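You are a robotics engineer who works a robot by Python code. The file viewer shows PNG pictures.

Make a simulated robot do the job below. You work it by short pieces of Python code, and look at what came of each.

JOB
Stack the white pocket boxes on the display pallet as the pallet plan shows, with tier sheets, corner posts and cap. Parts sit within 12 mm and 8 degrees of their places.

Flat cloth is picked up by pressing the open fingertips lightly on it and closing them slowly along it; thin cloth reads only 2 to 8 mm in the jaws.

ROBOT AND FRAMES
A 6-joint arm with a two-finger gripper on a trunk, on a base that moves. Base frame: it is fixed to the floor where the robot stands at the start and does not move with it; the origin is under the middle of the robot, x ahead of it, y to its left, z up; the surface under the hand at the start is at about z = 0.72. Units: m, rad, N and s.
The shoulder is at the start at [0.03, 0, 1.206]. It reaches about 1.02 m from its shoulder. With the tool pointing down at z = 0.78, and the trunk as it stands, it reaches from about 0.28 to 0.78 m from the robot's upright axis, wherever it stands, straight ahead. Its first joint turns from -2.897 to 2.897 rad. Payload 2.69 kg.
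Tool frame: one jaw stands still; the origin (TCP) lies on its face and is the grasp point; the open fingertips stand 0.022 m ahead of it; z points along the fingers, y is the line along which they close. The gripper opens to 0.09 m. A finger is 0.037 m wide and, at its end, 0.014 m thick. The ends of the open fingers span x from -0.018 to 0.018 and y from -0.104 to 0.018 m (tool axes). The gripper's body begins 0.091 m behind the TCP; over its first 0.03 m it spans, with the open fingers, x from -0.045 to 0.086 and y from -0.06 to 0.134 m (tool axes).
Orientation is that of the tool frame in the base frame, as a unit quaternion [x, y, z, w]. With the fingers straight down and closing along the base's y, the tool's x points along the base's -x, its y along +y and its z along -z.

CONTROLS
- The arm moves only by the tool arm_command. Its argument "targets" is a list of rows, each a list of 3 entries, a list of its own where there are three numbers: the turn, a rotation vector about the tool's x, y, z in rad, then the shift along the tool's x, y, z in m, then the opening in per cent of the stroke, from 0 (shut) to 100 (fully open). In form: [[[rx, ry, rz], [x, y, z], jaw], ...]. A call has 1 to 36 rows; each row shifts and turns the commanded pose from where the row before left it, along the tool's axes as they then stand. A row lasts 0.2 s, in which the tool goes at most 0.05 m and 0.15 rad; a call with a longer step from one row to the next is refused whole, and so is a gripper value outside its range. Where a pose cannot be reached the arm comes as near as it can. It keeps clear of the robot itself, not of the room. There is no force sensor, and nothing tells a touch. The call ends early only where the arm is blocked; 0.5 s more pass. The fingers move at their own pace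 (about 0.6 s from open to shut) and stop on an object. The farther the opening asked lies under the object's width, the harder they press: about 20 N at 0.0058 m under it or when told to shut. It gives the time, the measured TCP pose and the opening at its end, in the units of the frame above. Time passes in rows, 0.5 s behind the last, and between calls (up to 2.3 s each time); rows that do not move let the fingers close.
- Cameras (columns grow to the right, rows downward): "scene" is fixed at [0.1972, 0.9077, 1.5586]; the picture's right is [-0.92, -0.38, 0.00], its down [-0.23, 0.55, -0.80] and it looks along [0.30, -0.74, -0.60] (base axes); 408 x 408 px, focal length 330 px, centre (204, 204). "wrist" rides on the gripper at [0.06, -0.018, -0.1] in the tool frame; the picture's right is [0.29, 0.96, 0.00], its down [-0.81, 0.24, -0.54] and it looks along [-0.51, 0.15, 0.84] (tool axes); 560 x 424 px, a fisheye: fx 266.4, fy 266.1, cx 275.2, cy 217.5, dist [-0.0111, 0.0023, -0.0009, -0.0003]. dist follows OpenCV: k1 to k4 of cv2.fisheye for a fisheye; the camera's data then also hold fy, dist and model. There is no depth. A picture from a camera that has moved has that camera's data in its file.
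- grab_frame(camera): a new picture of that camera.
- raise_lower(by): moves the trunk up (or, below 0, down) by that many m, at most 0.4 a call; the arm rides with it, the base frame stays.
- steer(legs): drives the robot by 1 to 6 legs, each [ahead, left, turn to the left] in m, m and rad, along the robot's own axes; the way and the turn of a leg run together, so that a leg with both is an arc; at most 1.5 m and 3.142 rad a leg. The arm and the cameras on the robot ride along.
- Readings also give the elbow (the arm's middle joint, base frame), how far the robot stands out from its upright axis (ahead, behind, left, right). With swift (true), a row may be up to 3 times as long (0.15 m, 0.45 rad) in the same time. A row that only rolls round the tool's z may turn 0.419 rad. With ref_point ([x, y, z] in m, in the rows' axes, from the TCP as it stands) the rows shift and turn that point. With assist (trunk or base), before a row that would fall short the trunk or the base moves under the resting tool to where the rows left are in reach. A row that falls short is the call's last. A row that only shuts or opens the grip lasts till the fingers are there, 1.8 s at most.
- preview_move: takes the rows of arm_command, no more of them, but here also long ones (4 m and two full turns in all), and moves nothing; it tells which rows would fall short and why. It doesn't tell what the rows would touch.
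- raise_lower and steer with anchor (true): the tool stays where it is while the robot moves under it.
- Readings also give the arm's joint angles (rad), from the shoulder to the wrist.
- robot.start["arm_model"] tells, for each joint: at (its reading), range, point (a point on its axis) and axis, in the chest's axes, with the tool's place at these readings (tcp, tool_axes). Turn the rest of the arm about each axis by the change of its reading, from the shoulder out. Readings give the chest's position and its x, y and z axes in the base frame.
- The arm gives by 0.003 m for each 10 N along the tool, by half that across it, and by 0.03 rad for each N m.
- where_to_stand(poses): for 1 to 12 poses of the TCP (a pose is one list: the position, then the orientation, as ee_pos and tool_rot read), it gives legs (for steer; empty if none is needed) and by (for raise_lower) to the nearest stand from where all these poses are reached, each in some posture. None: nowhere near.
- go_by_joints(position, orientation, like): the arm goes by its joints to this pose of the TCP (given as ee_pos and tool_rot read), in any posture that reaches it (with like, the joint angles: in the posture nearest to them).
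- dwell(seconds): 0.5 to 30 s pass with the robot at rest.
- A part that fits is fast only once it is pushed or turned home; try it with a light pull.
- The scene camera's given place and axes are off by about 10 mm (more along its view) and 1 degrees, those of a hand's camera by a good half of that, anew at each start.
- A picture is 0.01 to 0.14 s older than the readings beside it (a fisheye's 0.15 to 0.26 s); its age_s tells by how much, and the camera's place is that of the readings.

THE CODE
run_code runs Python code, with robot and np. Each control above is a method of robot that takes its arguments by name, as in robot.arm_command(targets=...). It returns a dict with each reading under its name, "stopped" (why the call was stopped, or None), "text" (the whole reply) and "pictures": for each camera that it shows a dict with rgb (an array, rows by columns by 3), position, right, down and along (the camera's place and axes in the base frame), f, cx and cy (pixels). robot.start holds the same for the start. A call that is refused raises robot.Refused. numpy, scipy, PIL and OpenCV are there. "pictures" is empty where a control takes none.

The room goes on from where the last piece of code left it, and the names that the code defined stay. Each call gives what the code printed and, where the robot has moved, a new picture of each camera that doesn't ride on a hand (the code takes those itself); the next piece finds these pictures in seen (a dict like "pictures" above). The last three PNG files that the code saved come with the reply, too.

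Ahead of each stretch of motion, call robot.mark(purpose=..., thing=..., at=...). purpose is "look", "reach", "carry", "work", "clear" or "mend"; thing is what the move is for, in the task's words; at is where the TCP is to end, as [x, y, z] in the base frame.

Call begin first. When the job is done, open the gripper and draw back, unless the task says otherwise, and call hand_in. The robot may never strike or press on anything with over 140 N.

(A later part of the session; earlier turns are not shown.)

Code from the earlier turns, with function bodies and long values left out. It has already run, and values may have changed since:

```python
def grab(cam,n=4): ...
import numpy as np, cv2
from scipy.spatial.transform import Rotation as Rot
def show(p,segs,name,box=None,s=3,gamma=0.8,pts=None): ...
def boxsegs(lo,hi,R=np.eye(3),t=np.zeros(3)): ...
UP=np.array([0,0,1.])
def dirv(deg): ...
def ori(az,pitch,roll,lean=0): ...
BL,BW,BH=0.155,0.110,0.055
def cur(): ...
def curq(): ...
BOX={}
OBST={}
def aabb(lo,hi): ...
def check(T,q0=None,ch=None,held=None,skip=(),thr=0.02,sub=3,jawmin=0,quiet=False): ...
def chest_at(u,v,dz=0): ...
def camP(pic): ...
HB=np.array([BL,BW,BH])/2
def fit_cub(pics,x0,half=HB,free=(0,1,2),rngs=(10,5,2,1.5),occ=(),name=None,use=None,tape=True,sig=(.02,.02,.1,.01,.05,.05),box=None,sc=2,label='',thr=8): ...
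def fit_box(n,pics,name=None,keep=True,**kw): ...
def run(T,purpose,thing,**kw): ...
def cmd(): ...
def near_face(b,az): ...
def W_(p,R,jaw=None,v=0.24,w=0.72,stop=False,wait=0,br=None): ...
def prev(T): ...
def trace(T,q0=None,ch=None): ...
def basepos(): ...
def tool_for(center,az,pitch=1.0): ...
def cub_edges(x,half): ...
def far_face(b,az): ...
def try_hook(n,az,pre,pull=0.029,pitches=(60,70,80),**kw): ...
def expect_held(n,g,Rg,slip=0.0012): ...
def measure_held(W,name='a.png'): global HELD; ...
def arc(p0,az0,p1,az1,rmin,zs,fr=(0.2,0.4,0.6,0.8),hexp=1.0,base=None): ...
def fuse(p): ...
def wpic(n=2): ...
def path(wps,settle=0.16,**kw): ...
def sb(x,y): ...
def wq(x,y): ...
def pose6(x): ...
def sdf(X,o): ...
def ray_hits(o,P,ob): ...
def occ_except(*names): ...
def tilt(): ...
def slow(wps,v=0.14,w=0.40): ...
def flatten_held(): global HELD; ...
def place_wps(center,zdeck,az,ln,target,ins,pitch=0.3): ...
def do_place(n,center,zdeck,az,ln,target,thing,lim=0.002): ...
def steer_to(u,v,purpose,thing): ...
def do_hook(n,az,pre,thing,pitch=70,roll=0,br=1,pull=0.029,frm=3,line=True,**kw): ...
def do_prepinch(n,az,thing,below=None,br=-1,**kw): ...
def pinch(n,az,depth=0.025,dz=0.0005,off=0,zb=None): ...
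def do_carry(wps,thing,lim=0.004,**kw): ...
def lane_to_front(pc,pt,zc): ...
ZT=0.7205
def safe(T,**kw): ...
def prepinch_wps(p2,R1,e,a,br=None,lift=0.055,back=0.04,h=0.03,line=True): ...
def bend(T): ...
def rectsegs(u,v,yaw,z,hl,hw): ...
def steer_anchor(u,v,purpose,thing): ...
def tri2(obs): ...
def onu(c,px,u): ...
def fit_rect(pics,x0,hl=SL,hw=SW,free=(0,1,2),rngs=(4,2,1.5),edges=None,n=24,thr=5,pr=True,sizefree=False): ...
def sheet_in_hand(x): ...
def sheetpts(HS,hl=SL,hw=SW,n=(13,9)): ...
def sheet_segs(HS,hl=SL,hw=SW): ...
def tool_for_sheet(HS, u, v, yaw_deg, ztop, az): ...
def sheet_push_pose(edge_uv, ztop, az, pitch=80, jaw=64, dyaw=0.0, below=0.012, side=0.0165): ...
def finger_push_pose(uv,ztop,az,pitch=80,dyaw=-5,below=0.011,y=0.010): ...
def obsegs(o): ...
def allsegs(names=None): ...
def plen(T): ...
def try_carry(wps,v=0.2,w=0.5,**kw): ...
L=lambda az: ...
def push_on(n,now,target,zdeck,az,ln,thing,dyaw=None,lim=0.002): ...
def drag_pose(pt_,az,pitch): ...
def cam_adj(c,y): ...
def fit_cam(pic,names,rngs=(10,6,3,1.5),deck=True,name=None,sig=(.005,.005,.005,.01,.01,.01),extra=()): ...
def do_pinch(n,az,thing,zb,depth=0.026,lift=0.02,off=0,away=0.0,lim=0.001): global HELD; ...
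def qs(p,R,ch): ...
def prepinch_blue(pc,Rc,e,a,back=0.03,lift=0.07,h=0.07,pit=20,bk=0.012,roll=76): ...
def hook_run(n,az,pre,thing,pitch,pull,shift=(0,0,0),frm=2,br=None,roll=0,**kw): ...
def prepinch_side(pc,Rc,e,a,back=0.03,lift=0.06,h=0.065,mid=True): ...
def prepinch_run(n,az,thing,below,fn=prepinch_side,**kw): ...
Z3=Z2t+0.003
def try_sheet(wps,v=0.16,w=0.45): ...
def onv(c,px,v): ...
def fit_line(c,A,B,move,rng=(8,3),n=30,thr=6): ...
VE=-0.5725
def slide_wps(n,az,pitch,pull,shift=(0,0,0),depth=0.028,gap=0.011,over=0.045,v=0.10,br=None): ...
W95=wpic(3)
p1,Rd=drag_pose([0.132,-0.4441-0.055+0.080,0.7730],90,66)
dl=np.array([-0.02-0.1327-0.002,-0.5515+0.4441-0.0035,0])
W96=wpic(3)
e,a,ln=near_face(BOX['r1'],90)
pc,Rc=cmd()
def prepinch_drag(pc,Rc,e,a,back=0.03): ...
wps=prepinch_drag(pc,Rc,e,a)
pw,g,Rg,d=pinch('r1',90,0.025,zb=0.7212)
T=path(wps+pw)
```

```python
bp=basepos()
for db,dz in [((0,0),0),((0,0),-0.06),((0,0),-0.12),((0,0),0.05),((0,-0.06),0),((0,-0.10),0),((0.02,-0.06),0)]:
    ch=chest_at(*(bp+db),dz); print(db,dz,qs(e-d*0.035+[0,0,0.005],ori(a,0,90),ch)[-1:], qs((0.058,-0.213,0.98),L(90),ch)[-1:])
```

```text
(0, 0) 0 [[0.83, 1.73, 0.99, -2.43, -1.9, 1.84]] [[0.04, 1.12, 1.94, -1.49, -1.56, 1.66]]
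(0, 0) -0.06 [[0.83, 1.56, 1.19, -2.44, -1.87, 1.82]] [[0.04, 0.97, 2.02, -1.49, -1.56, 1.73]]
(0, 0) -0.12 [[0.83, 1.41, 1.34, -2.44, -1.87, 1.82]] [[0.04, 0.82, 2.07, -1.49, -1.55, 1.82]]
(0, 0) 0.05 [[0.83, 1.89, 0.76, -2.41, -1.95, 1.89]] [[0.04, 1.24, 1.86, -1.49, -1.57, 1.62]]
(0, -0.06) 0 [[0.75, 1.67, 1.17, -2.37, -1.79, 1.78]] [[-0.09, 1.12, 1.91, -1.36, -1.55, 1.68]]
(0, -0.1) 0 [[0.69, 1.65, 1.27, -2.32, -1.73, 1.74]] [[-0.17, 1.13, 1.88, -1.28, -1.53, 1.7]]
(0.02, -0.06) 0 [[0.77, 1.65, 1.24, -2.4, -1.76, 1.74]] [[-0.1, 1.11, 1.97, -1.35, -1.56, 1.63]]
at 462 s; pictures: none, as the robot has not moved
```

```python
r=steer_to(bp[0]+0.005,bp[1]-0.065,'reach','red EN pocket box')
pc,Rc=cmd(); print(pc)
a2=98.5; d2=dirv(a2)
wps=[W_(e-d2*0.028+[0,0,0.024],ori(a2-2,30,90),92),W_(e-d2*0.032+[0,0,0.008],ori(a2,2,90),80,v=0.1),W_(e-d2*0.03+[0,0,0.005],ori(a2,0,90),80,v=0.02)]
T=path(wps); safe(T)
r=run(T,'reach','red EN pocket box')
W97=wpic(3); x=fit_box('r1',[W97],'b.png',free=(0,1,2,3),rngs=(8,5,3,1.5))
show(camP(W97),boxsegs(np.array([-0.171,VE,ZT-0.031]),np.array([0.455,0.65,ZT]))+allsegs(['r1']),'c.png',s=2)
```

```text
time: 463.6
ee_pos: [0.3637, -0.557, 0.8055]
tool_rot: [0.059, 0.976, 0.209, 0.011]
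width: 0.0897
joint angles: [0.503, 0.981, 0.0, 2.176, -1.915, -0.417, 1.539]
elbow: [0.3205, -0.6393, 1.403]
trunk travel left (down, up): [-0.275, 0.265]
robot x, y, heading: [-0.0284, -0.4676, 0.014]
stands out: [0.456, 0.27, 0.27, 0.27]
chest position: [-0.022, -0.4713, 1.2061]
chest axes: [[0.9999, 0.0106, -0.0028], [-0.0106, 0.9999, 0.0016], [0.0028, -0.0016, 1.0]]
base [-0.4184 -0.5613  0.    ]
[-0.0184 -0.6021  0.8055]
rows 12 unreachable rows [] limit margins [2.1  0.42 0.4  0.51 0.28 1.27] max dq/row [0.06 0.09 0.11 0.12 0.16 0.06] q end [ 0.76  1.64  1.27 -2.34 -1.73  1.73]
  near: fix-r1 9mm@11
wrist bend toward the housing 1.72
at [ 0.0034 -0.6336  0.7801] err mm [ 1.6 -1.3 -0.9] rot err deg [-0.03  0.24  0.22] width 0.0721 t 466.5
r1 u -0.0143 v -0.5476 yaw 11.63 z 0.7208 tilt 0.00 0.00 | n 85 inl 67 med 0.15 sd [0.0002 0.0003 0.0033 0.0001]
at 467 s; pictures: scene, b.png, c.png
```

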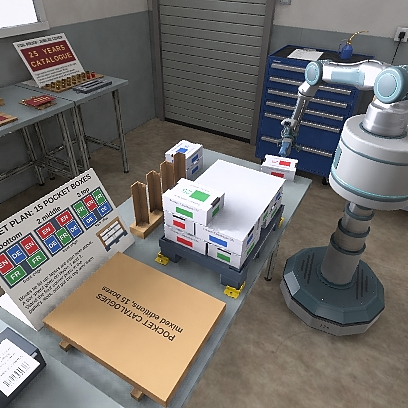

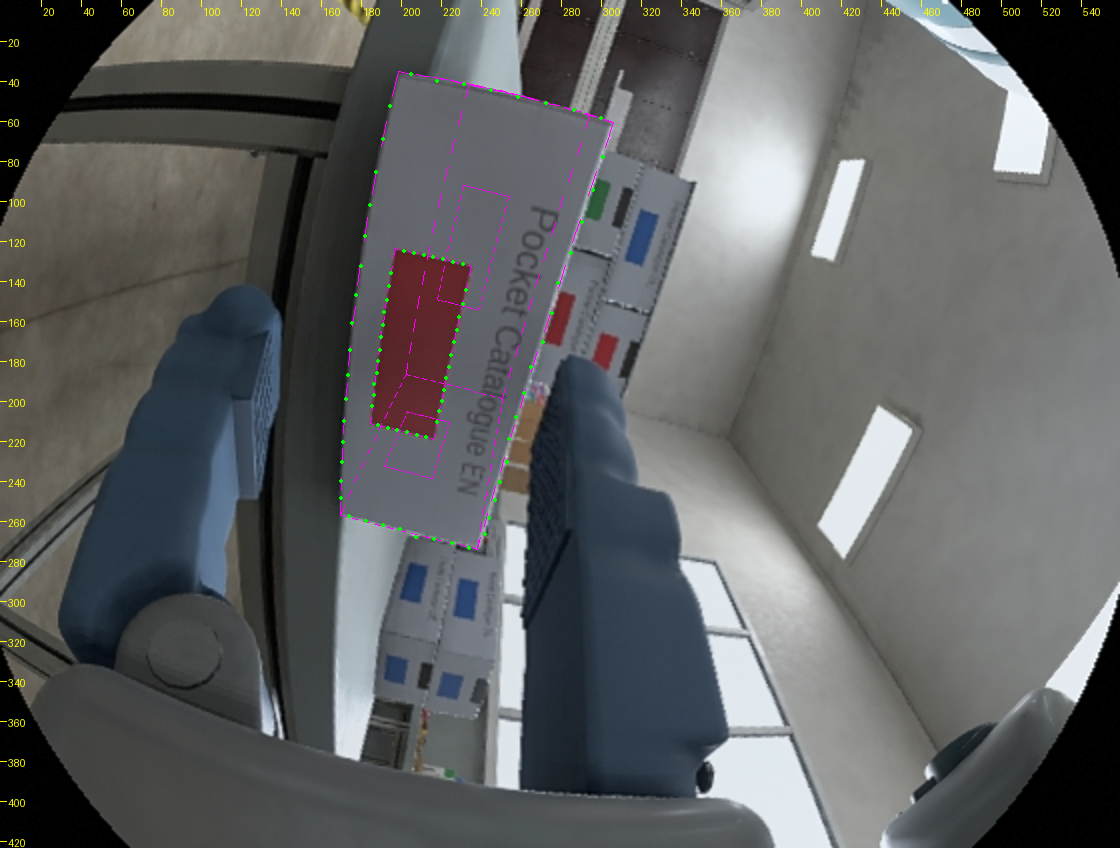

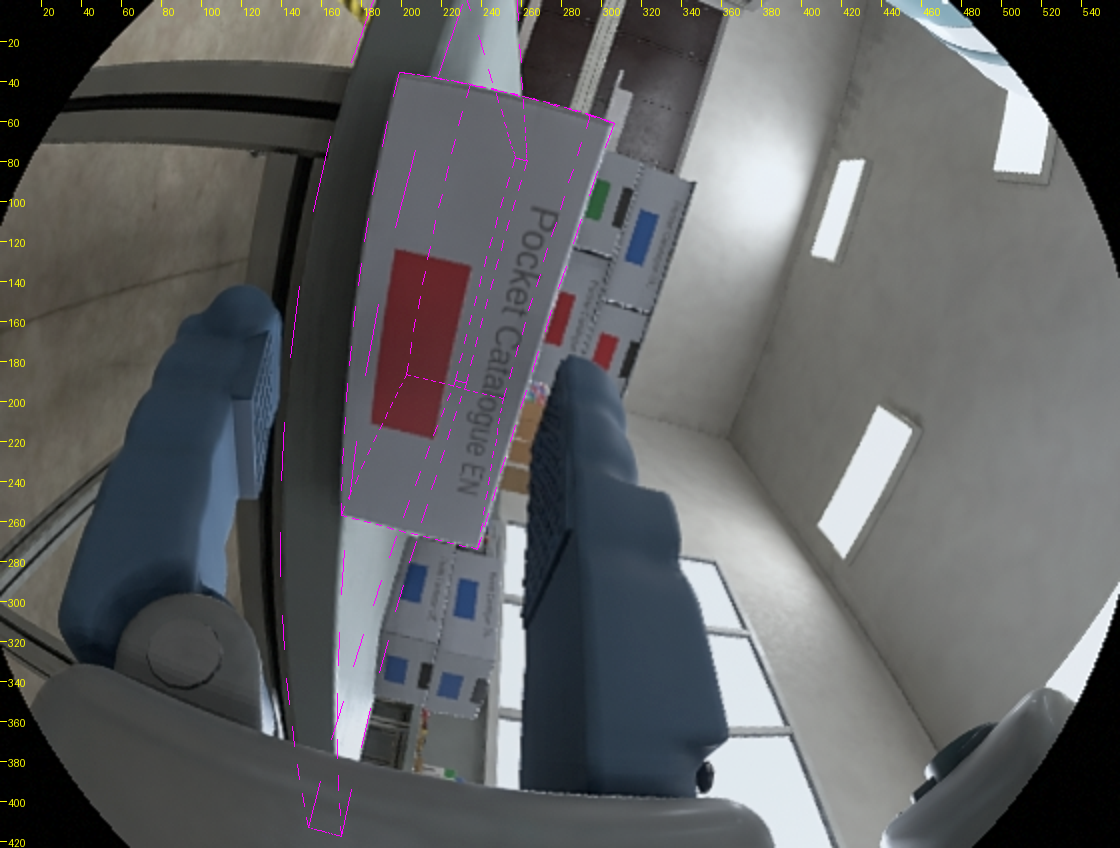

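```python
BOX['r1'][2]=np.radians(11.0)
W98=do_pinch('r1',90,'red EN pocket box',zb=0.7212,depth=0.023,lift=0.03,off=0.002)
ins=flatten_held(); OVH=ins+0.005; print(ins)
cen=(0.058,-0.187-OVH+BW/2)
pt,Rt=tool_for([cen[0],cen[1],Z3+0.0003],90,0.3); print(pt)
pc,Rc=cmd()
A=[W_(pc+[0.002,0.02,0.06],L(100)),W_([0.04,-0.37,0.985],L(93)),W_(pt+[-0.002,-0.025,0.032],Rt),W_(pt+[0,0,0.012],Rt,v=0.05)]
try_carry(A,0.17,0.45);
```

```text
rows 15 unreachable rows [] limit margins [2.1  0.41 1.15 0.51 0.28 1.27] max dq/row [0.02 0.02 0.03 0.01 0.02 0.01] q end [ 0.71  1.56  1.41 -2.33 -1.68  1.69]
  near: mov-table 5mm@6
wrist bend toward the housing 1.73
at [-0.0065 -0.601   0.808 ] err mm [-0.6  0.   1.3] rot err deg [-0.2   0.21  0.15] width 0.0571 t 470.2
held u -0.0153 v -0.5478 yaw 11.23 z 0.7500 tilt -0.81 0.42 | n 75 inl 66 med 0.17 sd [0.0001 0.0002 0.0016 0.0004 0.0079 0.0014]
in hand [-0.0027 -0.0291  0.0541] was [-0.002 -0.028  0.054]
tilt (np.float64(0.637545277607861), np.float64(-0.17188062521633768)) width 0.0571
0.02288029735379038
[ 0.0552 -0.2138  0.9792]
rows 20 len 0.47 bad 0 margin 0.33 bend 1.68 [(('mov', 'table'), 15), (('mov', 'shB'), 6), (('held', 'shB'), 12), (('mov', 'r2'), 9), (('held', 'r2'), 15), (('held', 'b3'), 15)]
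at 470 s; pictures: scene, a.png
```

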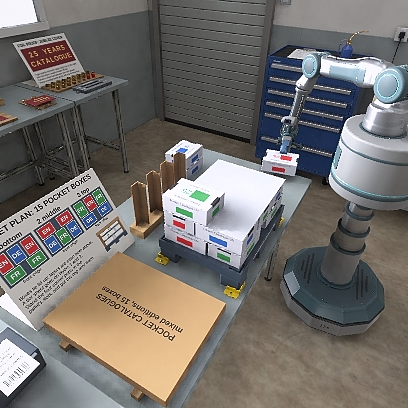

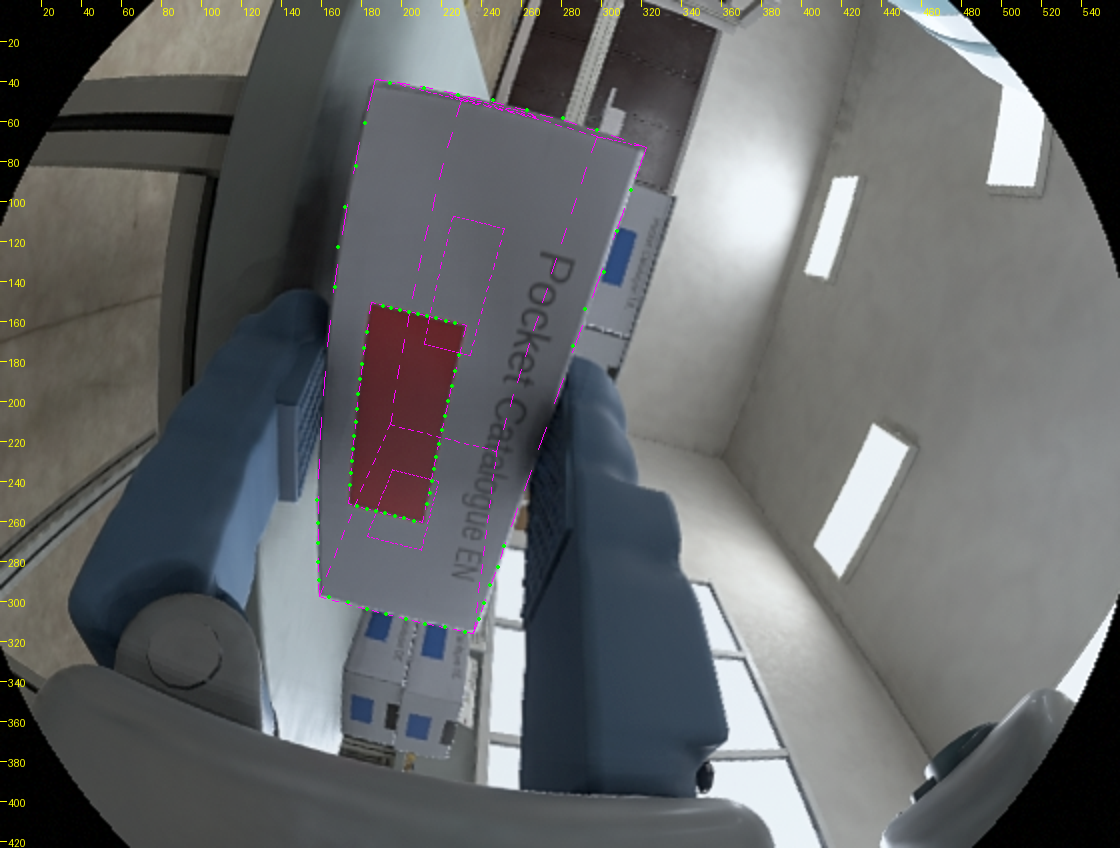

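```python
W99=do_carry(A,'red EN pocket box',v=0.17,w=0.45)
```

```text
rows 20 unreachable rows [] limit margins [2.15 0.5  0.55 0.53 0.33 1.32] max dq/row [0.07 0.07 0.09 0.09 0.02 0.01] q end [-0.1   1.08  1.96 -1.33 -1.54  1.66]
  near: mov-shB 6mm@19, mov-r2 9mm@19, held-shB 12mm@19, held-r2 15mm@19, held-b3 15mm@19, mov-table 15mm@0
at [ 0.0551 -0.2132  0.9919] err mm [-0.2  0.6  0.7] rot err deg [-0.05  0.47  0.29] width 0.0571 t 475.0
held u 0.0573 v -0.1593 yaw 0.37 z 0.9345 tilt -1.49 0.33 | n 75 inl 64 med 0.13 sd [0.0001 0.0002 0.0016 0.0005 0.0092 0.0016]
in hand [-0.0027 -0.0295  0.0543] was [-0.0027 -0.0285  0.0541]
tilt (np.float64(1.1151433365191243), np.float64(0.1509107363190353)) width 0.0571
at 475 s; pictures: scene, b.png
```

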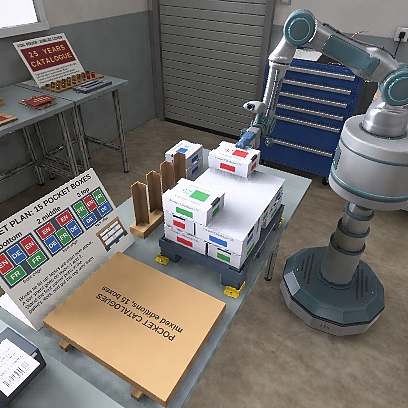

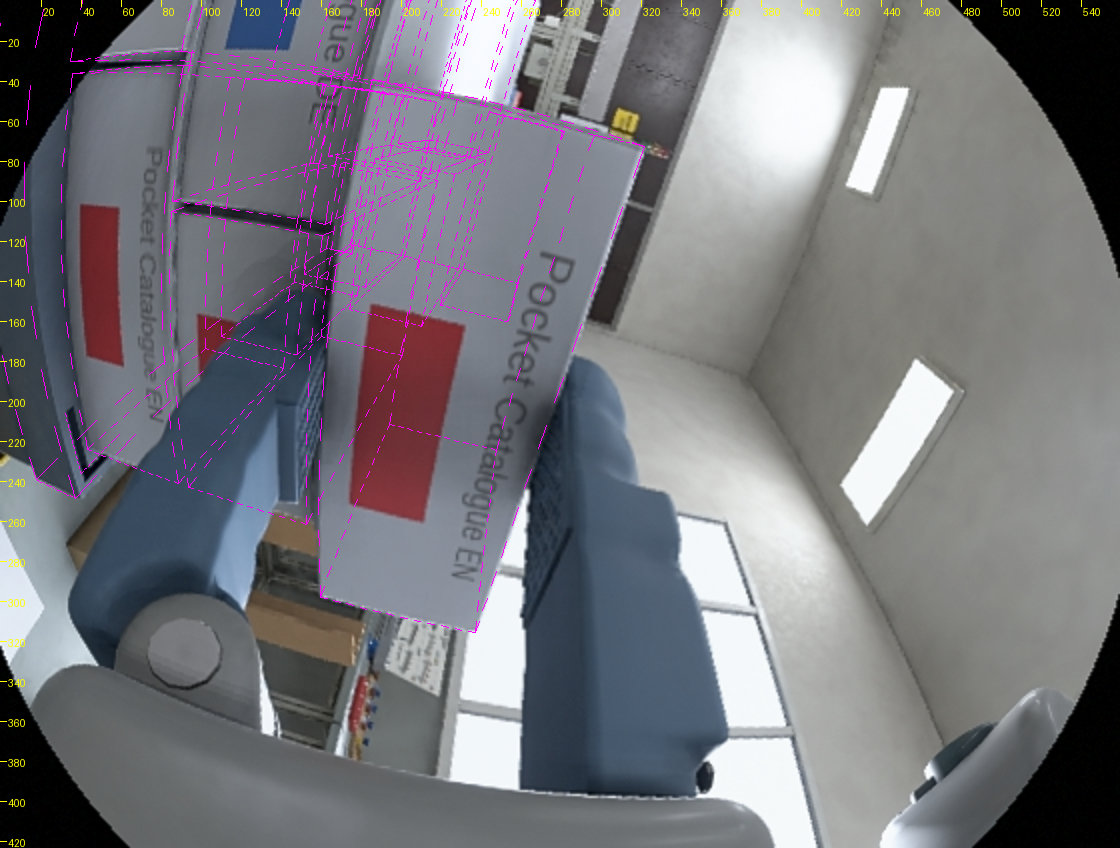

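```python
ins=flatten_held(); OVH=ins+0.005; cen=(0.0595,-0.187-OVH+BW/2)
W100,S100=do_place('r1',cen,Z3,90,BW,(0.060,0.003),'red EN pocket box')
cS100=camP(S100); BOX['r1'][3]=Z3+0.0015
xsn=fit_box('r1',[S100],None,keep=False,free=(0,1,2),rngs=(2,2,1.5))
fit_box('g1',[S100],None,keep=False,free=(0,1,2),rngs=(2,1.5))
xg=fit_cub([W95],BOX['g5'],free=(0,1,2),rngs=(6,3,2),tape=False,name='b.png',label='g5',occ=[aabb([0.055,-0.499,0.72],[0.21,-0.389,0.776])])
xg=fit_cub([W96],BOX['g5'],free=(0,1,2),rngs=(6,3,2),tape=False,label='g5')
```

```text
rows 27 unreachable rows [] limit margins [2.62 0.95 0.46 1.07 0.46 1.34] max dq/row [0.03 0.05 0.03 0.05 0.08 0.09] q end [-0.24  0.69  2.11 -1.75 -0.59  0.61]
  near: mov-shB 6mm@0, mov-r2 9mm@0
rows 27 unreachable rows [] limit margins [2.62 0.95 0.46 1.07 0.46 1.34] max dq/row [0.03 0.05 0.03 0.05 0.08 0.09] q end [-0.24  0.69  2.11 -1.75 -0.59  0.61]
  near: mov-r1 8mm@26, fix-r1 11mm@26
rows 35 unreachable rows [] limit margins [2.32 0.95 0.46 1.05 0.45 1.34] max dq/row [0.05 0.05 0.05 0.05 0.08 0.09] q end [-0.55  0.8   1.81 -1.81 -0.5   1.  ]
  near: fix-shB 10mm@28, mov-shB 10mm@28, fix-r2 13mm@28, fix-b3 13mm@28, mov-r2 13mm@28
at [ 0.0313 -0.0785  0.9593] err mm [ 0.1 -0.2  0.3] rot err deg [ 0.04  0.39 -0.15] width 0.0552 t 482.7
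r1 u 0.0603 v -0.0001 yaw 179.45 z 0.9268 tilt -1.00 0.16 | n 49 inl 47 med 0.10 sd [0.0005 0.0004 0.0171 0.0001 0.0018 0.0062]
r1 u 0.0608 v 0.0009 yaw 180.08 z 0.9241 tilt 0.00 0.00 | n 80 inl 69 med 0.18 sd [0.0004 0.0005 0.0065]
g1 u 0.0579 v 0.1293 yaw -0.00 z 0.9241 tilt 0.00 0.00 | n 102 inl 78 med 0.29 sd [0.0003 0.0004 0.0054]
g5 u 0.1521 v -0.3086 yaw 90.07 z 0.7210 tilt 0.00 0.00 | n 57 inl 50 med 0.23 sd [0.0001 0.0003 0.0019]
g5 u 0.1516 v -0.3092 yaw 89.97 z 0.7210 tilt 0.00 0.00 | n 43 inl 36 med 0.11 sd [0.0004 0.0006 0.0092]
at 483 s; pictures: scene, a.png, b.png
```

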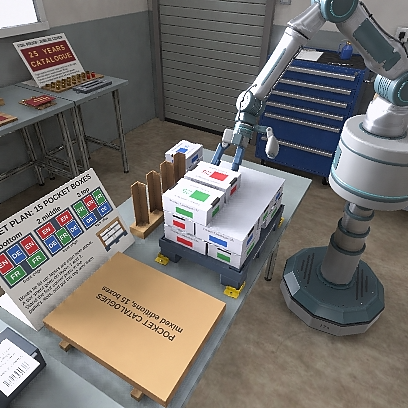

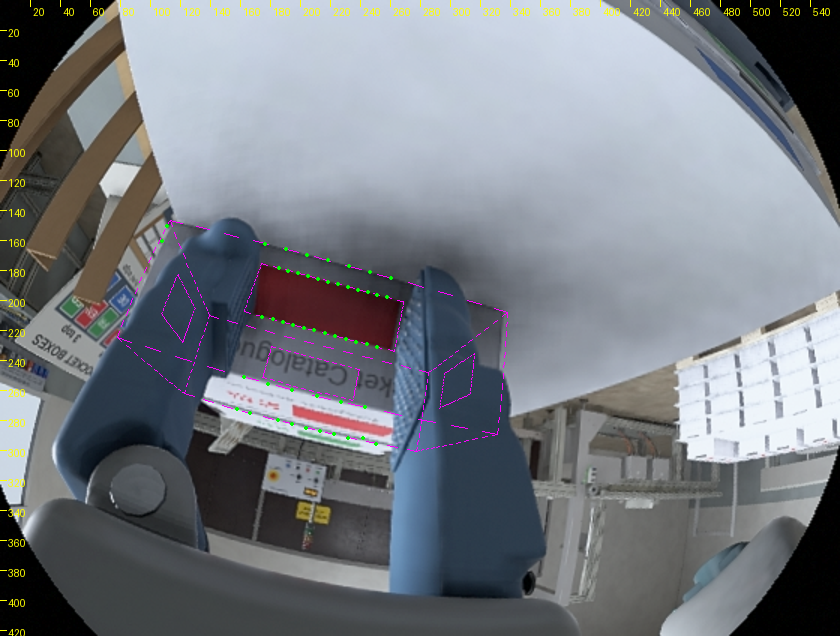

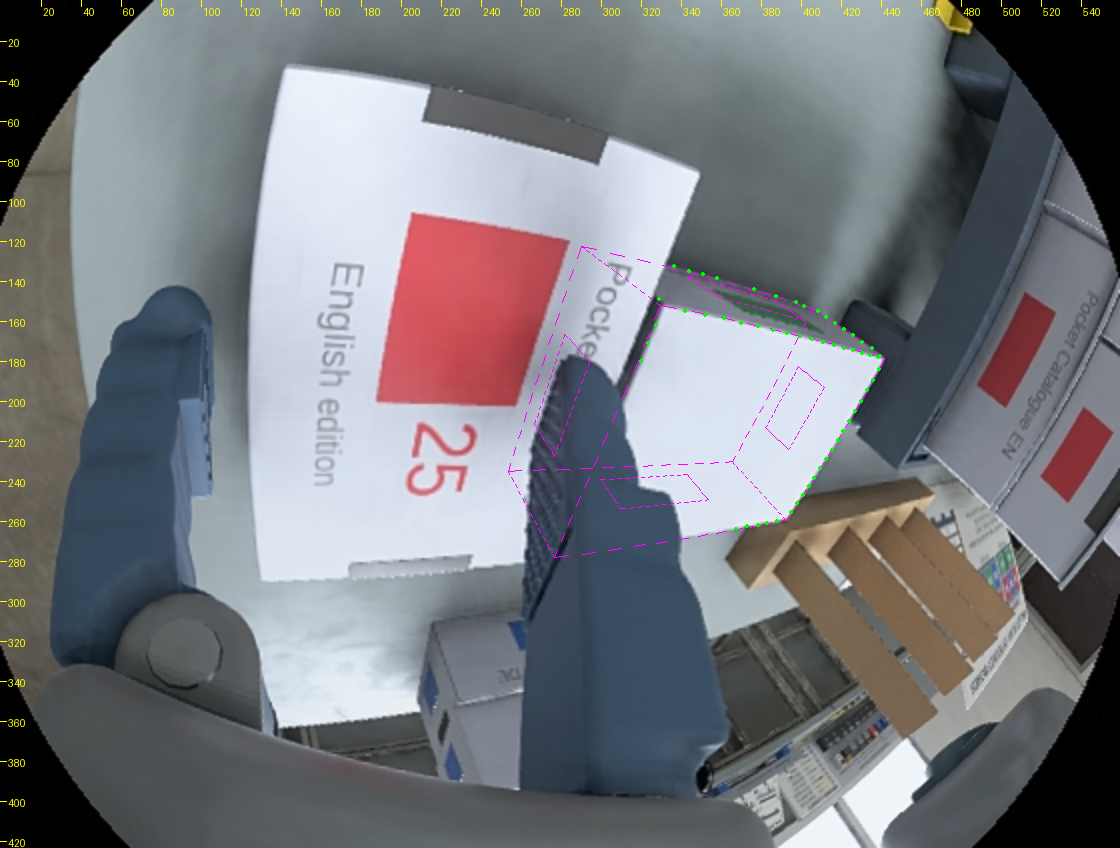

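```python
BOX['r1']=[0.0605,0.0005,0.0,Z3+0.0015]; BOX['g5']=[0.152,-0.3085,np.pi/2,0.721]
# the sign leans back: model it as steps
OBST.pop('sign',None)
for i,(z0,z1,u0) in enumerate([(0.72,0.80,0.262),(0.80,0.88,0.295),(0.88,0.96,0.33),(0.96,1.06,0.365)]): OBST['sign%d'%i]=aabb([u0,0.185,z0],[0.44,0.605,z1])
Rx=lambda a:Rot.from_rotvec([a,0,0]).as_matrix()
def hook_on(cen,az,pitch,roll,lam,off,gap,depth=0.028,ztop=0.777,ln=BW):
    R=ori(az,pitch,roll)@Rx(np.radians(lam)); s=1 if roll==0 else -1; d=dirv(az); l=np.cross(UP,d)
    f=np.array([cen[0],cen[1],ztop])+d*(ln/2+gap)+l*off
    return f-R@np.array([0.017*s,-0.031,0.022-depth]),R
def arc_centres(c0,Rad,n=6,lat=0.008):
    out=[]
    for k in range(1,n+1):
        th=np.pi/2*k/n; out.append(((c0[0]-Rad*np.sin(th),c0[1]-Rad*(1-np.cos(th))-lat*min(1,Rad*th/0.05)),np.degrees(th)))
    return out
c0=(0.152,-0.3085); Rad=0.21
cs_=[(c0,0)]+arc_centres(c0,Rad); cs_+=[((cs_[-1][0][0],-0.5515),90)]
for lam in (-10,10):
    print('lam',lam)
    for c_,az in cs_:
        p,R=hook_on(c_,az,56,180,lam,0.02,0); print('  ',np.round(c_,3),az,[q for q in qs(p,R,None) if q[4]<0])
```

```text
lam -10
   [ 0.152 -0.308] 0 [[-0.39, 1.18, 1.63, 1.33, -0.45, 2.32]]
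   [ 0.098 -0.324] 14.999999999999998 [[-0.4, 1.13, 1.86, 0.72, -0.49, 2.71]]
   [ 0.047 -0.345] 29.999999999999996 [[-0.38, 1.1, 2.05, 0.29, -0.62, 2.9]]
   [ 0.004 -0.378] 45.0 [[-0.31, 1.1, 2.21, -0.03, -0.78, 2.88]]
   [-0.03  -0.422] 59.99999999999999 [[-0.17, 1.11, 2.32, -0.32, -0.89, 2.74]]
   [-0.051 -0.472] 75.0 [[0.03, 1.13, 2.37, -0.63, -0.88, 2.53]]
   [-0.058 -0.526] 90.0 [[0.25, 1.12, 2.35, -1.0, -0.74, 2.4]]
   [-0.058 -0.552] 90 [[0.33, 1.12, 2.34, -1.07, -0.72, 2.4]]
lam 10
   [ 0.152 -0.308] 0 [[-0.25, 1.18, 1.72, 0.12, -0.37, -2.94]]
   [ 0.098 -0.324] 14.999999999999998 [[-0.23, 1.14, 1.87, -0.26, -0.49, -2.83]]
   [ 0.047 -0.345] 29.999999999999996 [[-0.19, 1.13, 1.99, -0.52, -0.6, -2.87]]
   [ 0.004 -0.378] 45.0 [[-0.12, 1.12, 2.09, -0.77, -0.66, -2.96]]
   [-0.03  -0.422] 59.99999999999999 []
   [-0.051 -0.472] 75.0 []
   [-0.058 -0.526] 90.0 []
   [-0.058 -0.552] 90 []
at 483 s; pictures: none, as the robot has not moved
```

```python
lam=-12; OFFL=0.02
def arc_slide_wps(c0,Rad,vend,lam,off,roll=180,pitch=56,pre_len=0.0,lat=0.008,v=0.09):
    p0,R0=hook_on(c0,0,pitch,roll,lam,off,0.012)
    w=[W_(p0+[0,0,0.05],R0,61),W_(p0,R0,v=0.12),W_(hook_on(c0,0,pitch,roll,lam,off,0.001)[0],R0,v=0.05)]
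    if pre_len>0:
        w+=[W_(hook_on((c0[0]-0.012,c0[1]),0,pitch,roll,lam,off,0)[0],R0,v=0.05)]
        c0=(c0[0]-pre_len,c0[1]); w+=[W_(hook_on(c0,0,pitch,roll,lam,off,0)[0],R0,v=v+0.03)]
    for c_,az in arc_centres(c0,Rad,n=9,lat=lat):
        w.append(W_(*hook_on(c_,az,pitch,roll,lam,off,0),v=v,w=0.5))
    w.append(W_(*hook_on((c_[0],vend),90,pitch,roll,lam,off,0),v=0.04,stop=True))
    return w
h=arc_slide_wps(c0,0.20,-0.535,lam,OFFL)
pc,Rc=cmd(); d=dirv(90)
pre=[W_(pc-d*0.02+[0,0,0.008],Rc,v=0.12),W_([0.09,-0.21,1.0],ori(70,46,40),61),W_([0.18,-0.30,0.955],ori(30,46,115),61)]
T0=path(pre+h[:2]); check(T0,frm=2); T=path(pre+h); check(T,frm=2,skip=('g5',)); print(bend(T)); print(len(T[0])); trace(T0)
```

```text
rows 38 unreachable rows [] limit margins [2.32 0.86 0.41 1.05 1.38 0.78] max dq/row [0.03 0.04 0.06 0.17 0.03 0.08] q end [-0.39  1.2   1.57  1.45 -0.47  2.19]
  near: mov-g5 9mm@37, fix-g5 10mm@37, mov-shB 18mm@2, fix-shB 20mm@2
rows 59 unreachable rows [] limit margins [2.32 0.87 0.2  1.05 1.1  0.13] max dq/row [0.07 0.05 0.08 0.2  0.05 0.13] q end [ 0.27  1.12  2.34 -0.99 -0.76  2.38]
  near: mov-shB 18mm@2, fix-shB 20mm@2
0.6307832330375654
60
0 [ 0.031 -0.079  0.959] az 93 pitch 55 [-0.55  0.8   1.81 -1.82 -0.5   1.02] 61
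1 [ 0.031 -0.085  0.962] az 93 pitch 55 [-0.53  0.79  1.83 -1.81 -0.5   0.99] 61
2 [ 0.034 -0.1    0.967] az 92 pitch 54 [-0.51  0.77  1.86 -1.78 -0.51  0.98] 61
3 [ 0.04  -0.116  0.972] az 90 pitch 53 [-0.47  0.75  1.9  -1.7  -0.52  0.98] 61
4 [ 0.048 -0.131  0.977] az 87 pitch 51 [-0.44  0.74  1.94 -1.61 -0.53  1.  ] 61
5 [ 0.056 -0.146  0.981] az 84 pitch 50 [-0.41  0.72  1.97 -1.53 -0.54  1.03] 61
6 [ 0.064 -0.161  0.986] az 81 pitch 49 [-0.38  0.71  2.   -1.45 -0.55  1.07] 61
7 [ 0.072 -0.176  0.99 ] az 78 pitch 48 [-0.35  0.69  2.03 -1.38 -0.55  1.11] 61
8 [ 0.08  -0.191  0.994] az 74 pitch 47 [-0.32  0.68  2.06 -1.31 -0.56  1.16] 61
9 [ 0.088 -0.205  0.998] az 71 pitch 46 [-0.3   0.67  2.09 -1.24 -0.56  1.22] 61
10 [ 0.095 -0.215  0.997] az 68 pitch 45 [-0.28  0.67  2.1  -1.16 -0.57  1.26] 61
11 [ 0.102 -0.222  0.994] az 65 pitch 44 [-0.27  0.68  2.12 -1.07 -0.59  1.3 ] 61
12 [ 0.108 -0.228  0.991] az 62 pitch 43 [-0.26  0.69  2.13 -0.98 -0.6   1.34] 61
13 [ 0.115 -0.235  0.987] az 59 pitch 42 [-0.25  0.7   2.14 -0.89 -0.62  1.39] 61
14 [ 0.122 -0.242  0.984] az 56 pitch 41 [-0.25  0.71  2.14 -0.81 -0.63  1.44] 61
15 [ 0.129 -0.249  0.981] az 53 pitch 41 [-0.25  0.71  2.15 -0.73 -0.63  1.51] 61
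16 [ 0.135 -0.255  0.977] az 50 pitch 41 [-0.25  0.72  2.15 -0.65 -0.63  1.57] 61
17 [ 0.142 -0.262  0.974] az 47 pitch 41 [-0.25  0.73  2.15 -0.58 -0.62  1.65] 61
18 [ 0.149 -0.269  0.971] az 44 pitch 42 [-0.25  0.74  2.15 -0.51 -0.61  1.72] 61
19 [ 0.156 -0.276  0.967] az 40 pitch 42 [-0.25  0.74  2.14 -0.44 -0.6   1.8 ] 61
20 [ 0.163 -0.283  0.964] az 37 pitch 43 [-0.25  0.75  2.13 -0.37 -0.57  1.88] 61
21 [ 0.169 -0.289  0.96 ] az 34 pitch 44 [-0.25  0.75  2.12 -0.31 -0.54  1.97] 61
22 [ 0.176 -0.296  0.957] az 32 pitch 45 [-0.25  0.76  2.1  -0.24 -0.51  2.05] 61
23 [ 0.182 -0.3    0.95 ] az 28 pitch 46 [-0.26  0.77  2.08 -0.14 -0.49  2.1 ] 61
24 [ 0.187 -0.302  0.94 ] az 24 pitch 45 [-0.28  0.8   2.07 -0.   -0.51  2.12] 61
25 [ 0.191 -0.304  0.93 ] az 19 pitch 45 [-0.3   0.83  2.05  0.14 -0.52  2.14] 61
26 [ 0.196 -0.306  0.92 ] az 15 pitch 45 [-0.32  0.86  2.03  0.27 -0.53  2.17] 61
27 [ 0.2   -0.308  0.91 ] az 10 pitch 46 [-0.34  0.89  2.    0.41 -0.53  2.19] 61
28 [ 0.205 -0.309  0.9  ] az 6 pitch 46 [-0.36  0.91  1.96  0.55 -0.52  2.21] 61
29 [ 0.209 -0.311  0.889] az 1 pitch 47 [-0.37  0.94  1.92  0.69 -0.51  2.22] 61
30 [ 0.214 -0.313  0.879] az -3 pitch 48 [-0.38  0.97  1.87  0.84 -0.5   2.22] 61
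31 [ 0.219 -0.315  0.869] az -7 pitch 49 [-0.39  1.    1.82  1.   -0.49  2.21] 61
32 [ 0.223 -0.316  0.859] az -12 pitch 51 [-0.39  1.03  1.77  1.16 -0.48  2.19] 61
33 [ 0.228 -0.318  0.848] az -16 pitch 52 [-0.4   1.06  1.71  1.34 -0.47  2.15] 61
34 [ 0.231 -0.32   0.836] az -20 pitch 54 [-0.39  1.09  1.65  1.47 -0.47  2.12] 61
35 [ 0.233 -0.32   0.816] az -21 pitch 54 [-0.39  1.14  1.61  1.5  -0.47  2.14] 61
36 [ 0.233 -0.32   0.796] az -21 pitch 54 [-0.39  1.18  1.59  1.47 -0.47  2.18] 61
37 [ 0.233 -0.32   0.787] az -21 pitch 54 [-0.39  1.2   1.57  1.45 -0.47  2.19] 61
38 [ 0.233 -0.32   0.787] az -21 pitch 54 [-0.39  1.2   1.57  1.45 -0.47  2.19] 61
at 483 s; pictures: none, as the robot has not moved
```

```python
pre=[W_(pc-d*0.02+[0,0,0.008],Rc,v=0.14,w=0.745),W_([0.09,-0.21,1.0],ori(70,50,40),61,w=0.745),W_([0.18,-0.30,0.94],ori(30,50,115),61,w=0.745)]
h[0]['w']=0.745
T0=path(pre+h[:2],settle=0.1); print(len(T0[0])); safe(T0,frm=2)
r=run(T0,'mend','fallen green FR pocket box')
W101=wpic(3)
xg=fit_cub([W101],BOX['g5'],free=(0,1,2),rngs=(10,6,3,2),tape=False,name='b.png',label='g5')
```

```text
37
rows 36 unreachable rows [] limit margins [2.32 0.86 0.45 1.05 1.48 0.81] max dq/row [0.03 0.05 0.06 0.17 0.03 0.08] q end [-0.39  1.2   1.57  1.45 -0.47  2.19]
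  near: mov-g5 9mm@35, fix-g5 10mm@35, mov-shB 18mm@2
at [ 0.233  -0.3184  0.7851] err mm [ 0.2  1.7 -1.9] rot err deg [0.15 0.15 0.12] width 0.0552 t 490.2
g5 u 0.1545 v -0.3085 yaw 89.69 z 0.7210 tilt 0.00 0.00 | n 9 inl 9 med 0.07 sd [0.0002 0.02   0.0052]
at 490 s; pictures: scene, b.png
```

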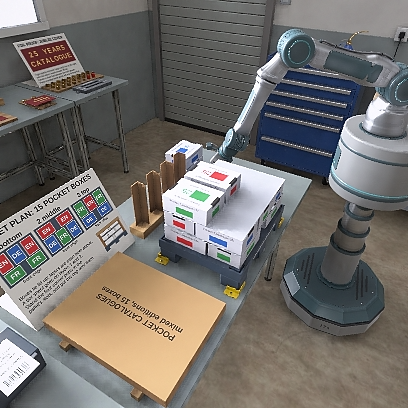

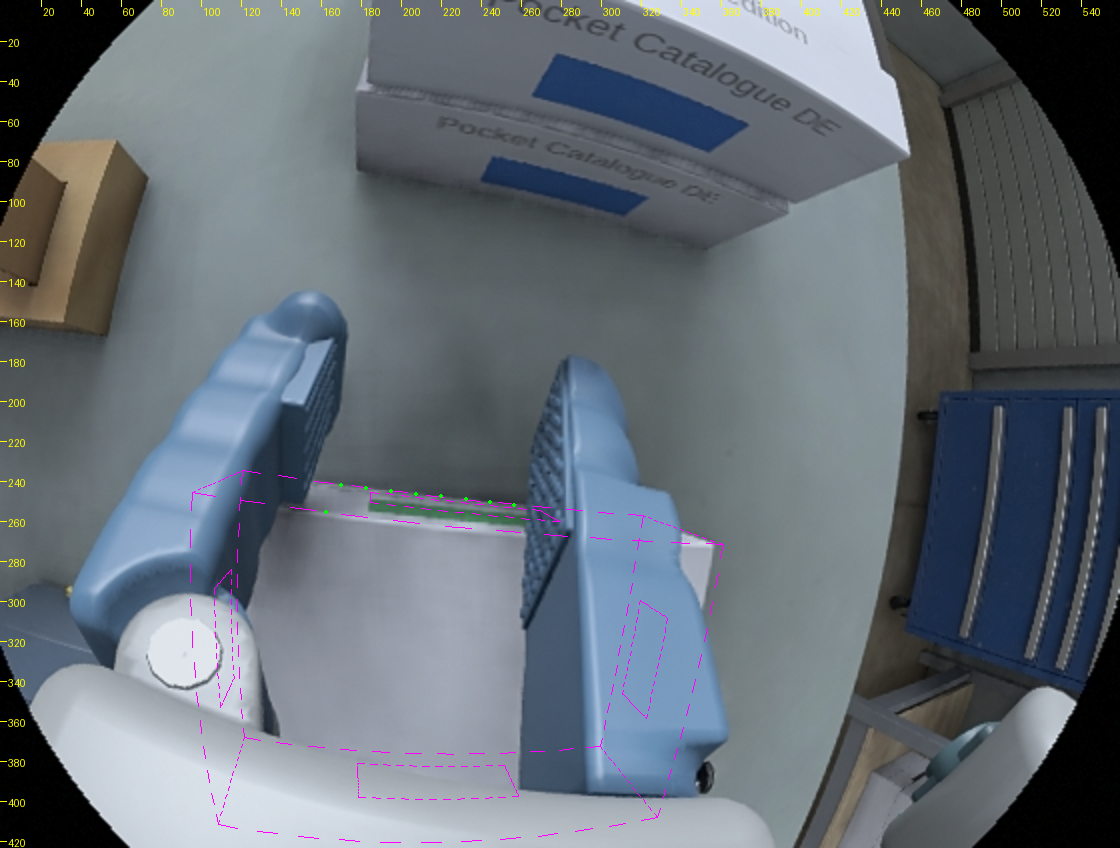

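```python
hA=h[2:8]; T=path(hA); safe(T,skip=('g5',))
r=run(T,'mend','fallen green FR pocket box')
cc=arc_centres(c0,0.20,n=9); c_,az=cc[4]; print(c_,az)
BOX['g5']=[c_[0],c_[1],np.radians(90+az),0.721]
W102=wpic(3); S102=grab('scene',4)
show(camP(W102),allsegs(['g5']),'a.png',s=2); show(camP(S102),allsegs(['g5']),'b.png',box=(200,120,320,210),s=8)
```

```text
rows 14 unreachable rows [] limit margins [2.45 0.85 0.33 1.41 1.19 0.13] max dq/row [0.03 0.02 0.08 0.2  0.05 0.13] q end [-0.29  1.1   2.23 -0.07 -0.82  2.82]
  near: 
at [ 0.0534 -0.3419  0.7929] err mm [1.5 0.8 5.9] rot err deg [ 0.65  0.2  -0.01] width 0.0552 t 493.1
(np.float64(-0.0012088886237956176), np.float64(-0.3879424780626921)) 50.0
at 493 s; pictures: scene, a.png, b.png
```

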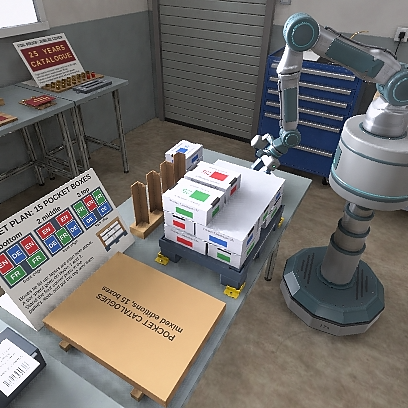

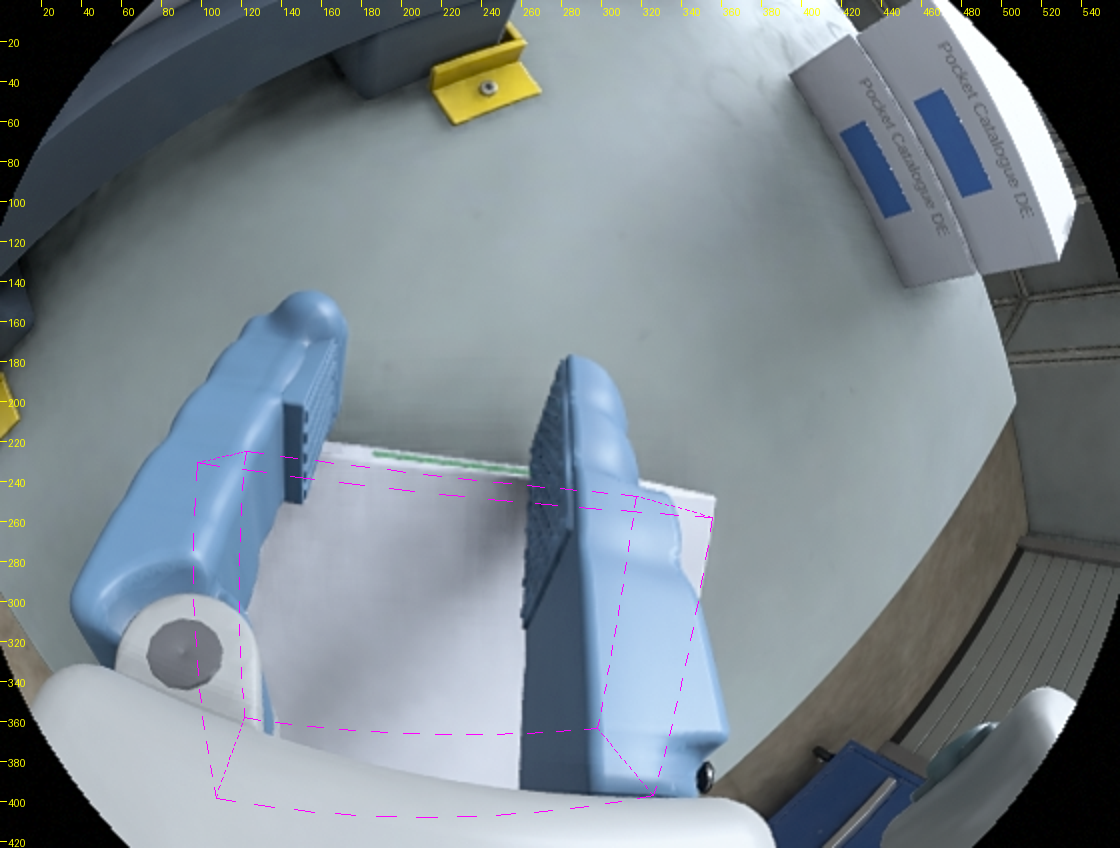

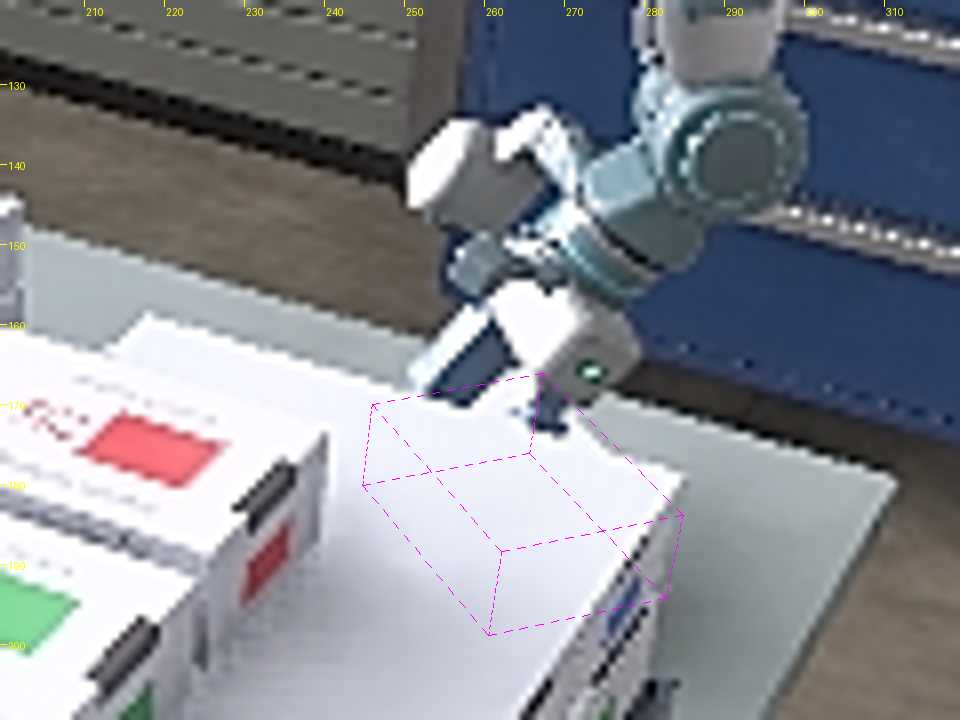

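```python
pcm=np.array(T[0][-1]); Rcm=cmd()[1]
hB=[dict(w) for w in h[8:]]
for w in hB: w['p']=w['p']+[0,0,0.002]
T=path(hB,start=(pcm,Rcm)); check(T,skip=('g5',))
r=run(T,'mend','fallen green FR pocket box')
c_=cc[-1][0]; BOX['g5']=[c_[0],-0.532,np.pi,0.721]
W103=wpic(3); S103=grab('scene',4)
xg=fit_cub([S103],BOX['g5'],free=(0,1,2),rngs=(2,2,2,1.5),tape=False,occ=[OBST['shB']],label='g5'); 
show(camP(W103),cub_edges(xg,HB)[:12]+[((-0.17,VE,ZT),(0.4,VE,ZT))],'a.png',s=2); show(camP(S103),cub_edges(xg,HB)[:12],'b.png',box=(220,120,330,210),s=8)
```

```text
rows 13 unreachable rows [] limit margins [2.57 0.94 0.2  1.87 1.1  0.18] max dq/row [0.07 0.01 0.03 0.12 0.04 0.07] q end [ 0.27  1.11  2.35 -0.99 -0.76  2.38]
  near: 
at [-0.0371 -0.4671  0.794 ] err mm [-0.7 -0.9  5. ] rot err deg [0.06 0.53 0.29] width 0.0552 t 495.9
g5 u -0.0464 v -0.5295 yaw 179.78 z 0.7210 tilt 0.00 0.00 | n 96 inl 83 med 0.17 sd [0.0004 0.0009 0.0086]
at 496 s; pictures: scene, a.png, b.png
```

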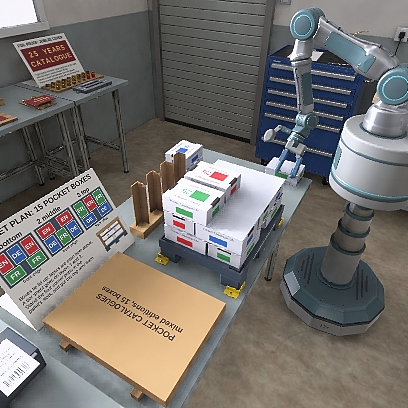

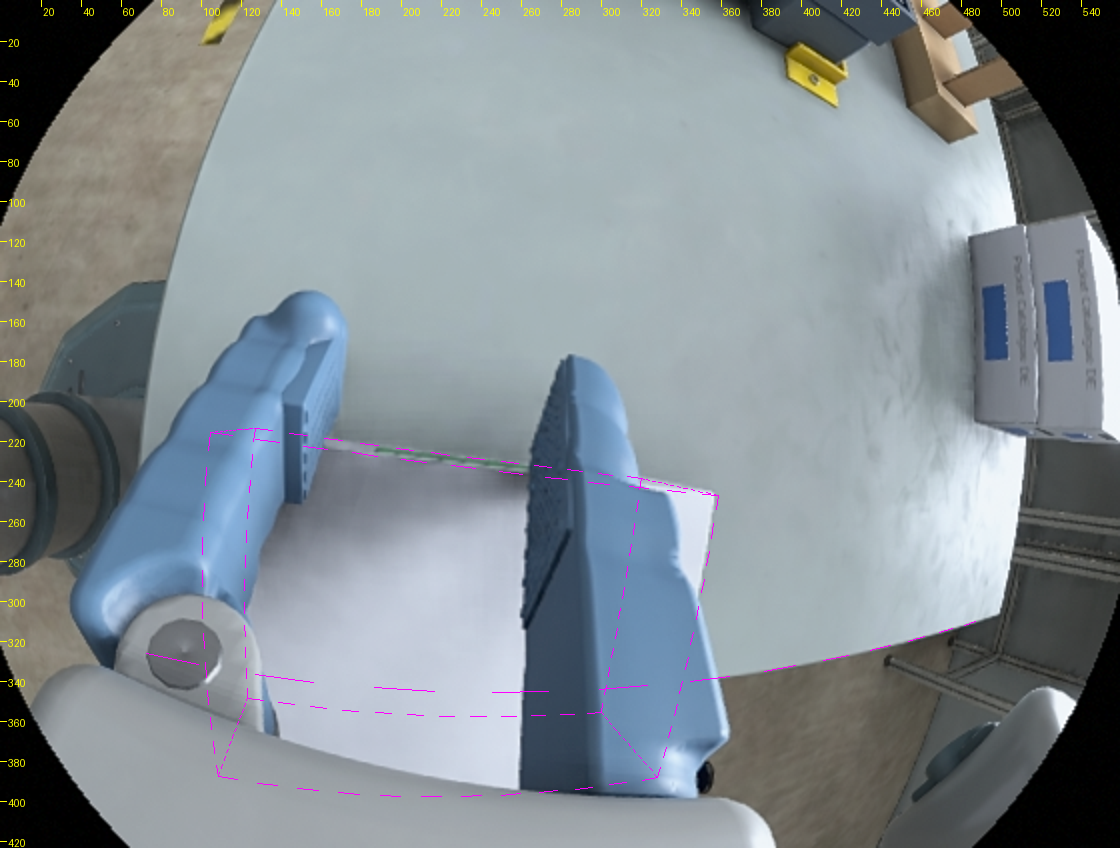

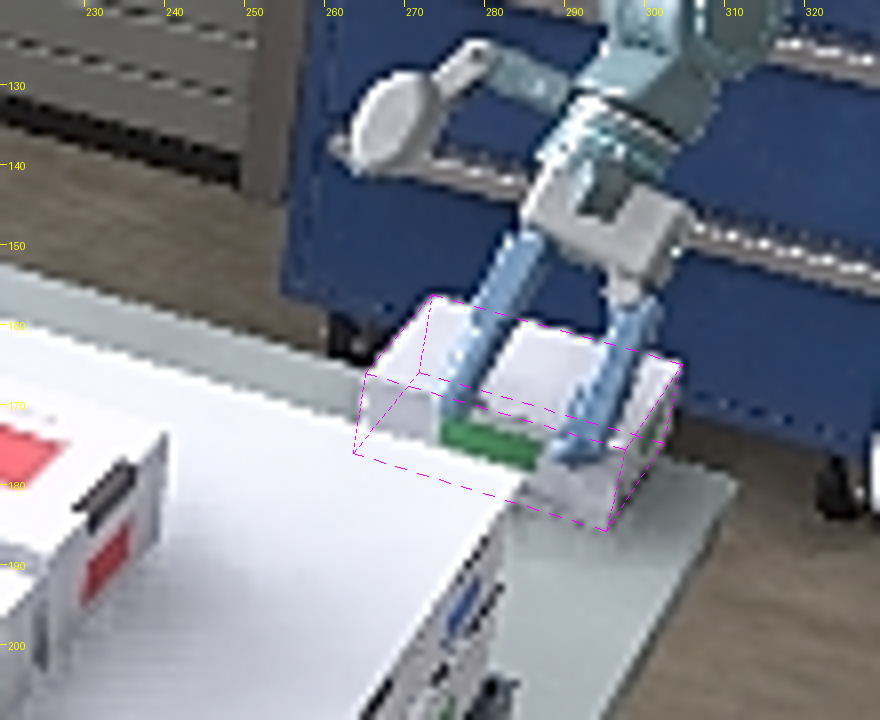

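```python
import inspect
print(cur(), cmd(), curq(), basepos())
print(T[0][-1])
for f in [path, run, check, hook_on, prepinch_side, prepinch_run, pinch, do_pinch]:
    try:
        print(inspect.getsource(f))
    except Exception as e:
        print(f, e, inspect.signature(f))
```

```text
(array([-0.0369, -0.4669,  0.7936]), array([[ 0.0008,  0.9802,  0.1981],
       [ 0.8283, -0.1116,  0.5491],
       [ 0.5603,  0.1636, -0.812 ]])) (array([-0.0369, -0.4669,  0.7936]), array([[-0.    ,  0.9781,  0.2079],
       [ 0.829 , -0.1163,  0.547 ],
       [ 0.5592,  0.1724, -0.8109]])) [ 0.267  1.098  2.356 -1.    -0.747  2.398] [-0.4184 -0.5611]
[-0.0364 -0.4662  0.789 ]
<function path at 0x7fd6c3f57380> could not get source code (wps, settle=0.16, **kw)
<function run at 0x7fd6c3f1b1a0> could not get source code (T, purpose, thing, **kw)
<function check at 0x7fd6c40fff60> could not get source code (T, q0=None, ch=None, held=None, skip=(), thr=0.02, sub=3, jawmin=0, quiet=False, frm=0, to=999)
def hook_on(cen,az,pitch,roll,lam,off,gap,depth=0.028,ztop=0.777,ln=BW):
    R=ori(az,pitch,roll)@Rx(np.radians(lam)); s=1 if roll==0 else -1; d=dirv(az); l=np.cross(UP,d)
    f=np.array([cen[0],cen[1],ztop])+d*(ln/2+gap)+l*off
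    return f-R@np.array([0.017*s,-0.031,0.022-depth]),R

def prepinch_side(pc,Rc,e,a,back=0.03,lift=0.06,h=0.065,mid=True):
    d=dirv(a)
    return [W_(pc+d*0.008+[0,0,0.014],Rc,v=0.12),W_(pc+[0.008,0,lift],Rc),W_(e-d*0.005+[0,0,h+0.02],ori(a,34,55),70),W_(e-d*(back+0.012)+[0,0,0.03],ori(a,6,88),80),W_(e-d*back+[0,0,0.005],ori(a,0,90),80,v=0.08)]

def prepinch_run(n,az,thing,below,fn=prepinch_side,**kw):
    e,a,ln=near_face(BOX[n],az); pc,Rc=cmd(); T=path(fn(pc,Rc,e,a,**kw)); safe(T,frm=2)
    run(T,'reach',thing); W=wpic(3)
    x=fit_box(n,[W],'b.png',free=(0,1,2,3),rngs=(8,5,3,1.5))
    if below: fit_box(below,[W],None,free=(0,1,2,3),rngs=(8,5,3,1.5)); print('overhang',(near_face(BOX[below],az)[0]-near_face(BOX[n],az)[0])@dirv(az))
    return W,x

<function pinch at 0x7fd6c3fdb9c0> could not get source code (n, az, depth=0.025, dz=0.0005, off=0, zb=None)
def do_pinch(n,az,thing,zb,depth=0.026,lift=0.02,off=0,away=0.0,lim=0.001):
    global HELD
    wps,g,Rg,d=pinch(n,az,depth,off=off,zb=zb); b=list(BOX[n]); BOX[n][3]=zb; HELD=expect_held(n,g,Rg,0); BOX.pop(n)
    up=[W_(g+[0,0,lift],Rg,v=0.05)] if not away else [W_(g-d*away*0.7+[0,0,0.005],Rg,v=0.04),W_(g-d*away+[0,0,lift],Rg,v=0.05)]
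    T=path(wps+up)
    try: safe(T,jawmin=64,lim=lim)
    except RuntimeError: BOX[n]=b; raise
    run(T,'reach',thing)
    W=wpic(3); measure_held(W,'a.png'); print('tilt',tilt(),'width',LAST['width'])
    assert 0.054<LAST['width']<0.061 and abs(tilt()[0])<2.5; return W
at 496 s; pictures: none, as the robot has not moved
```

```python
print(BOX['g5'])
S=grab('scene',4); W=wpic(3)
show(S,[],'s.png'); show(W,[],'w.png')
```

```text
[np.float64(-0.048000000000000015), -0.532, 3.141592653589793, 0.721]
at 496 s; pictures: s.png, w.png
```

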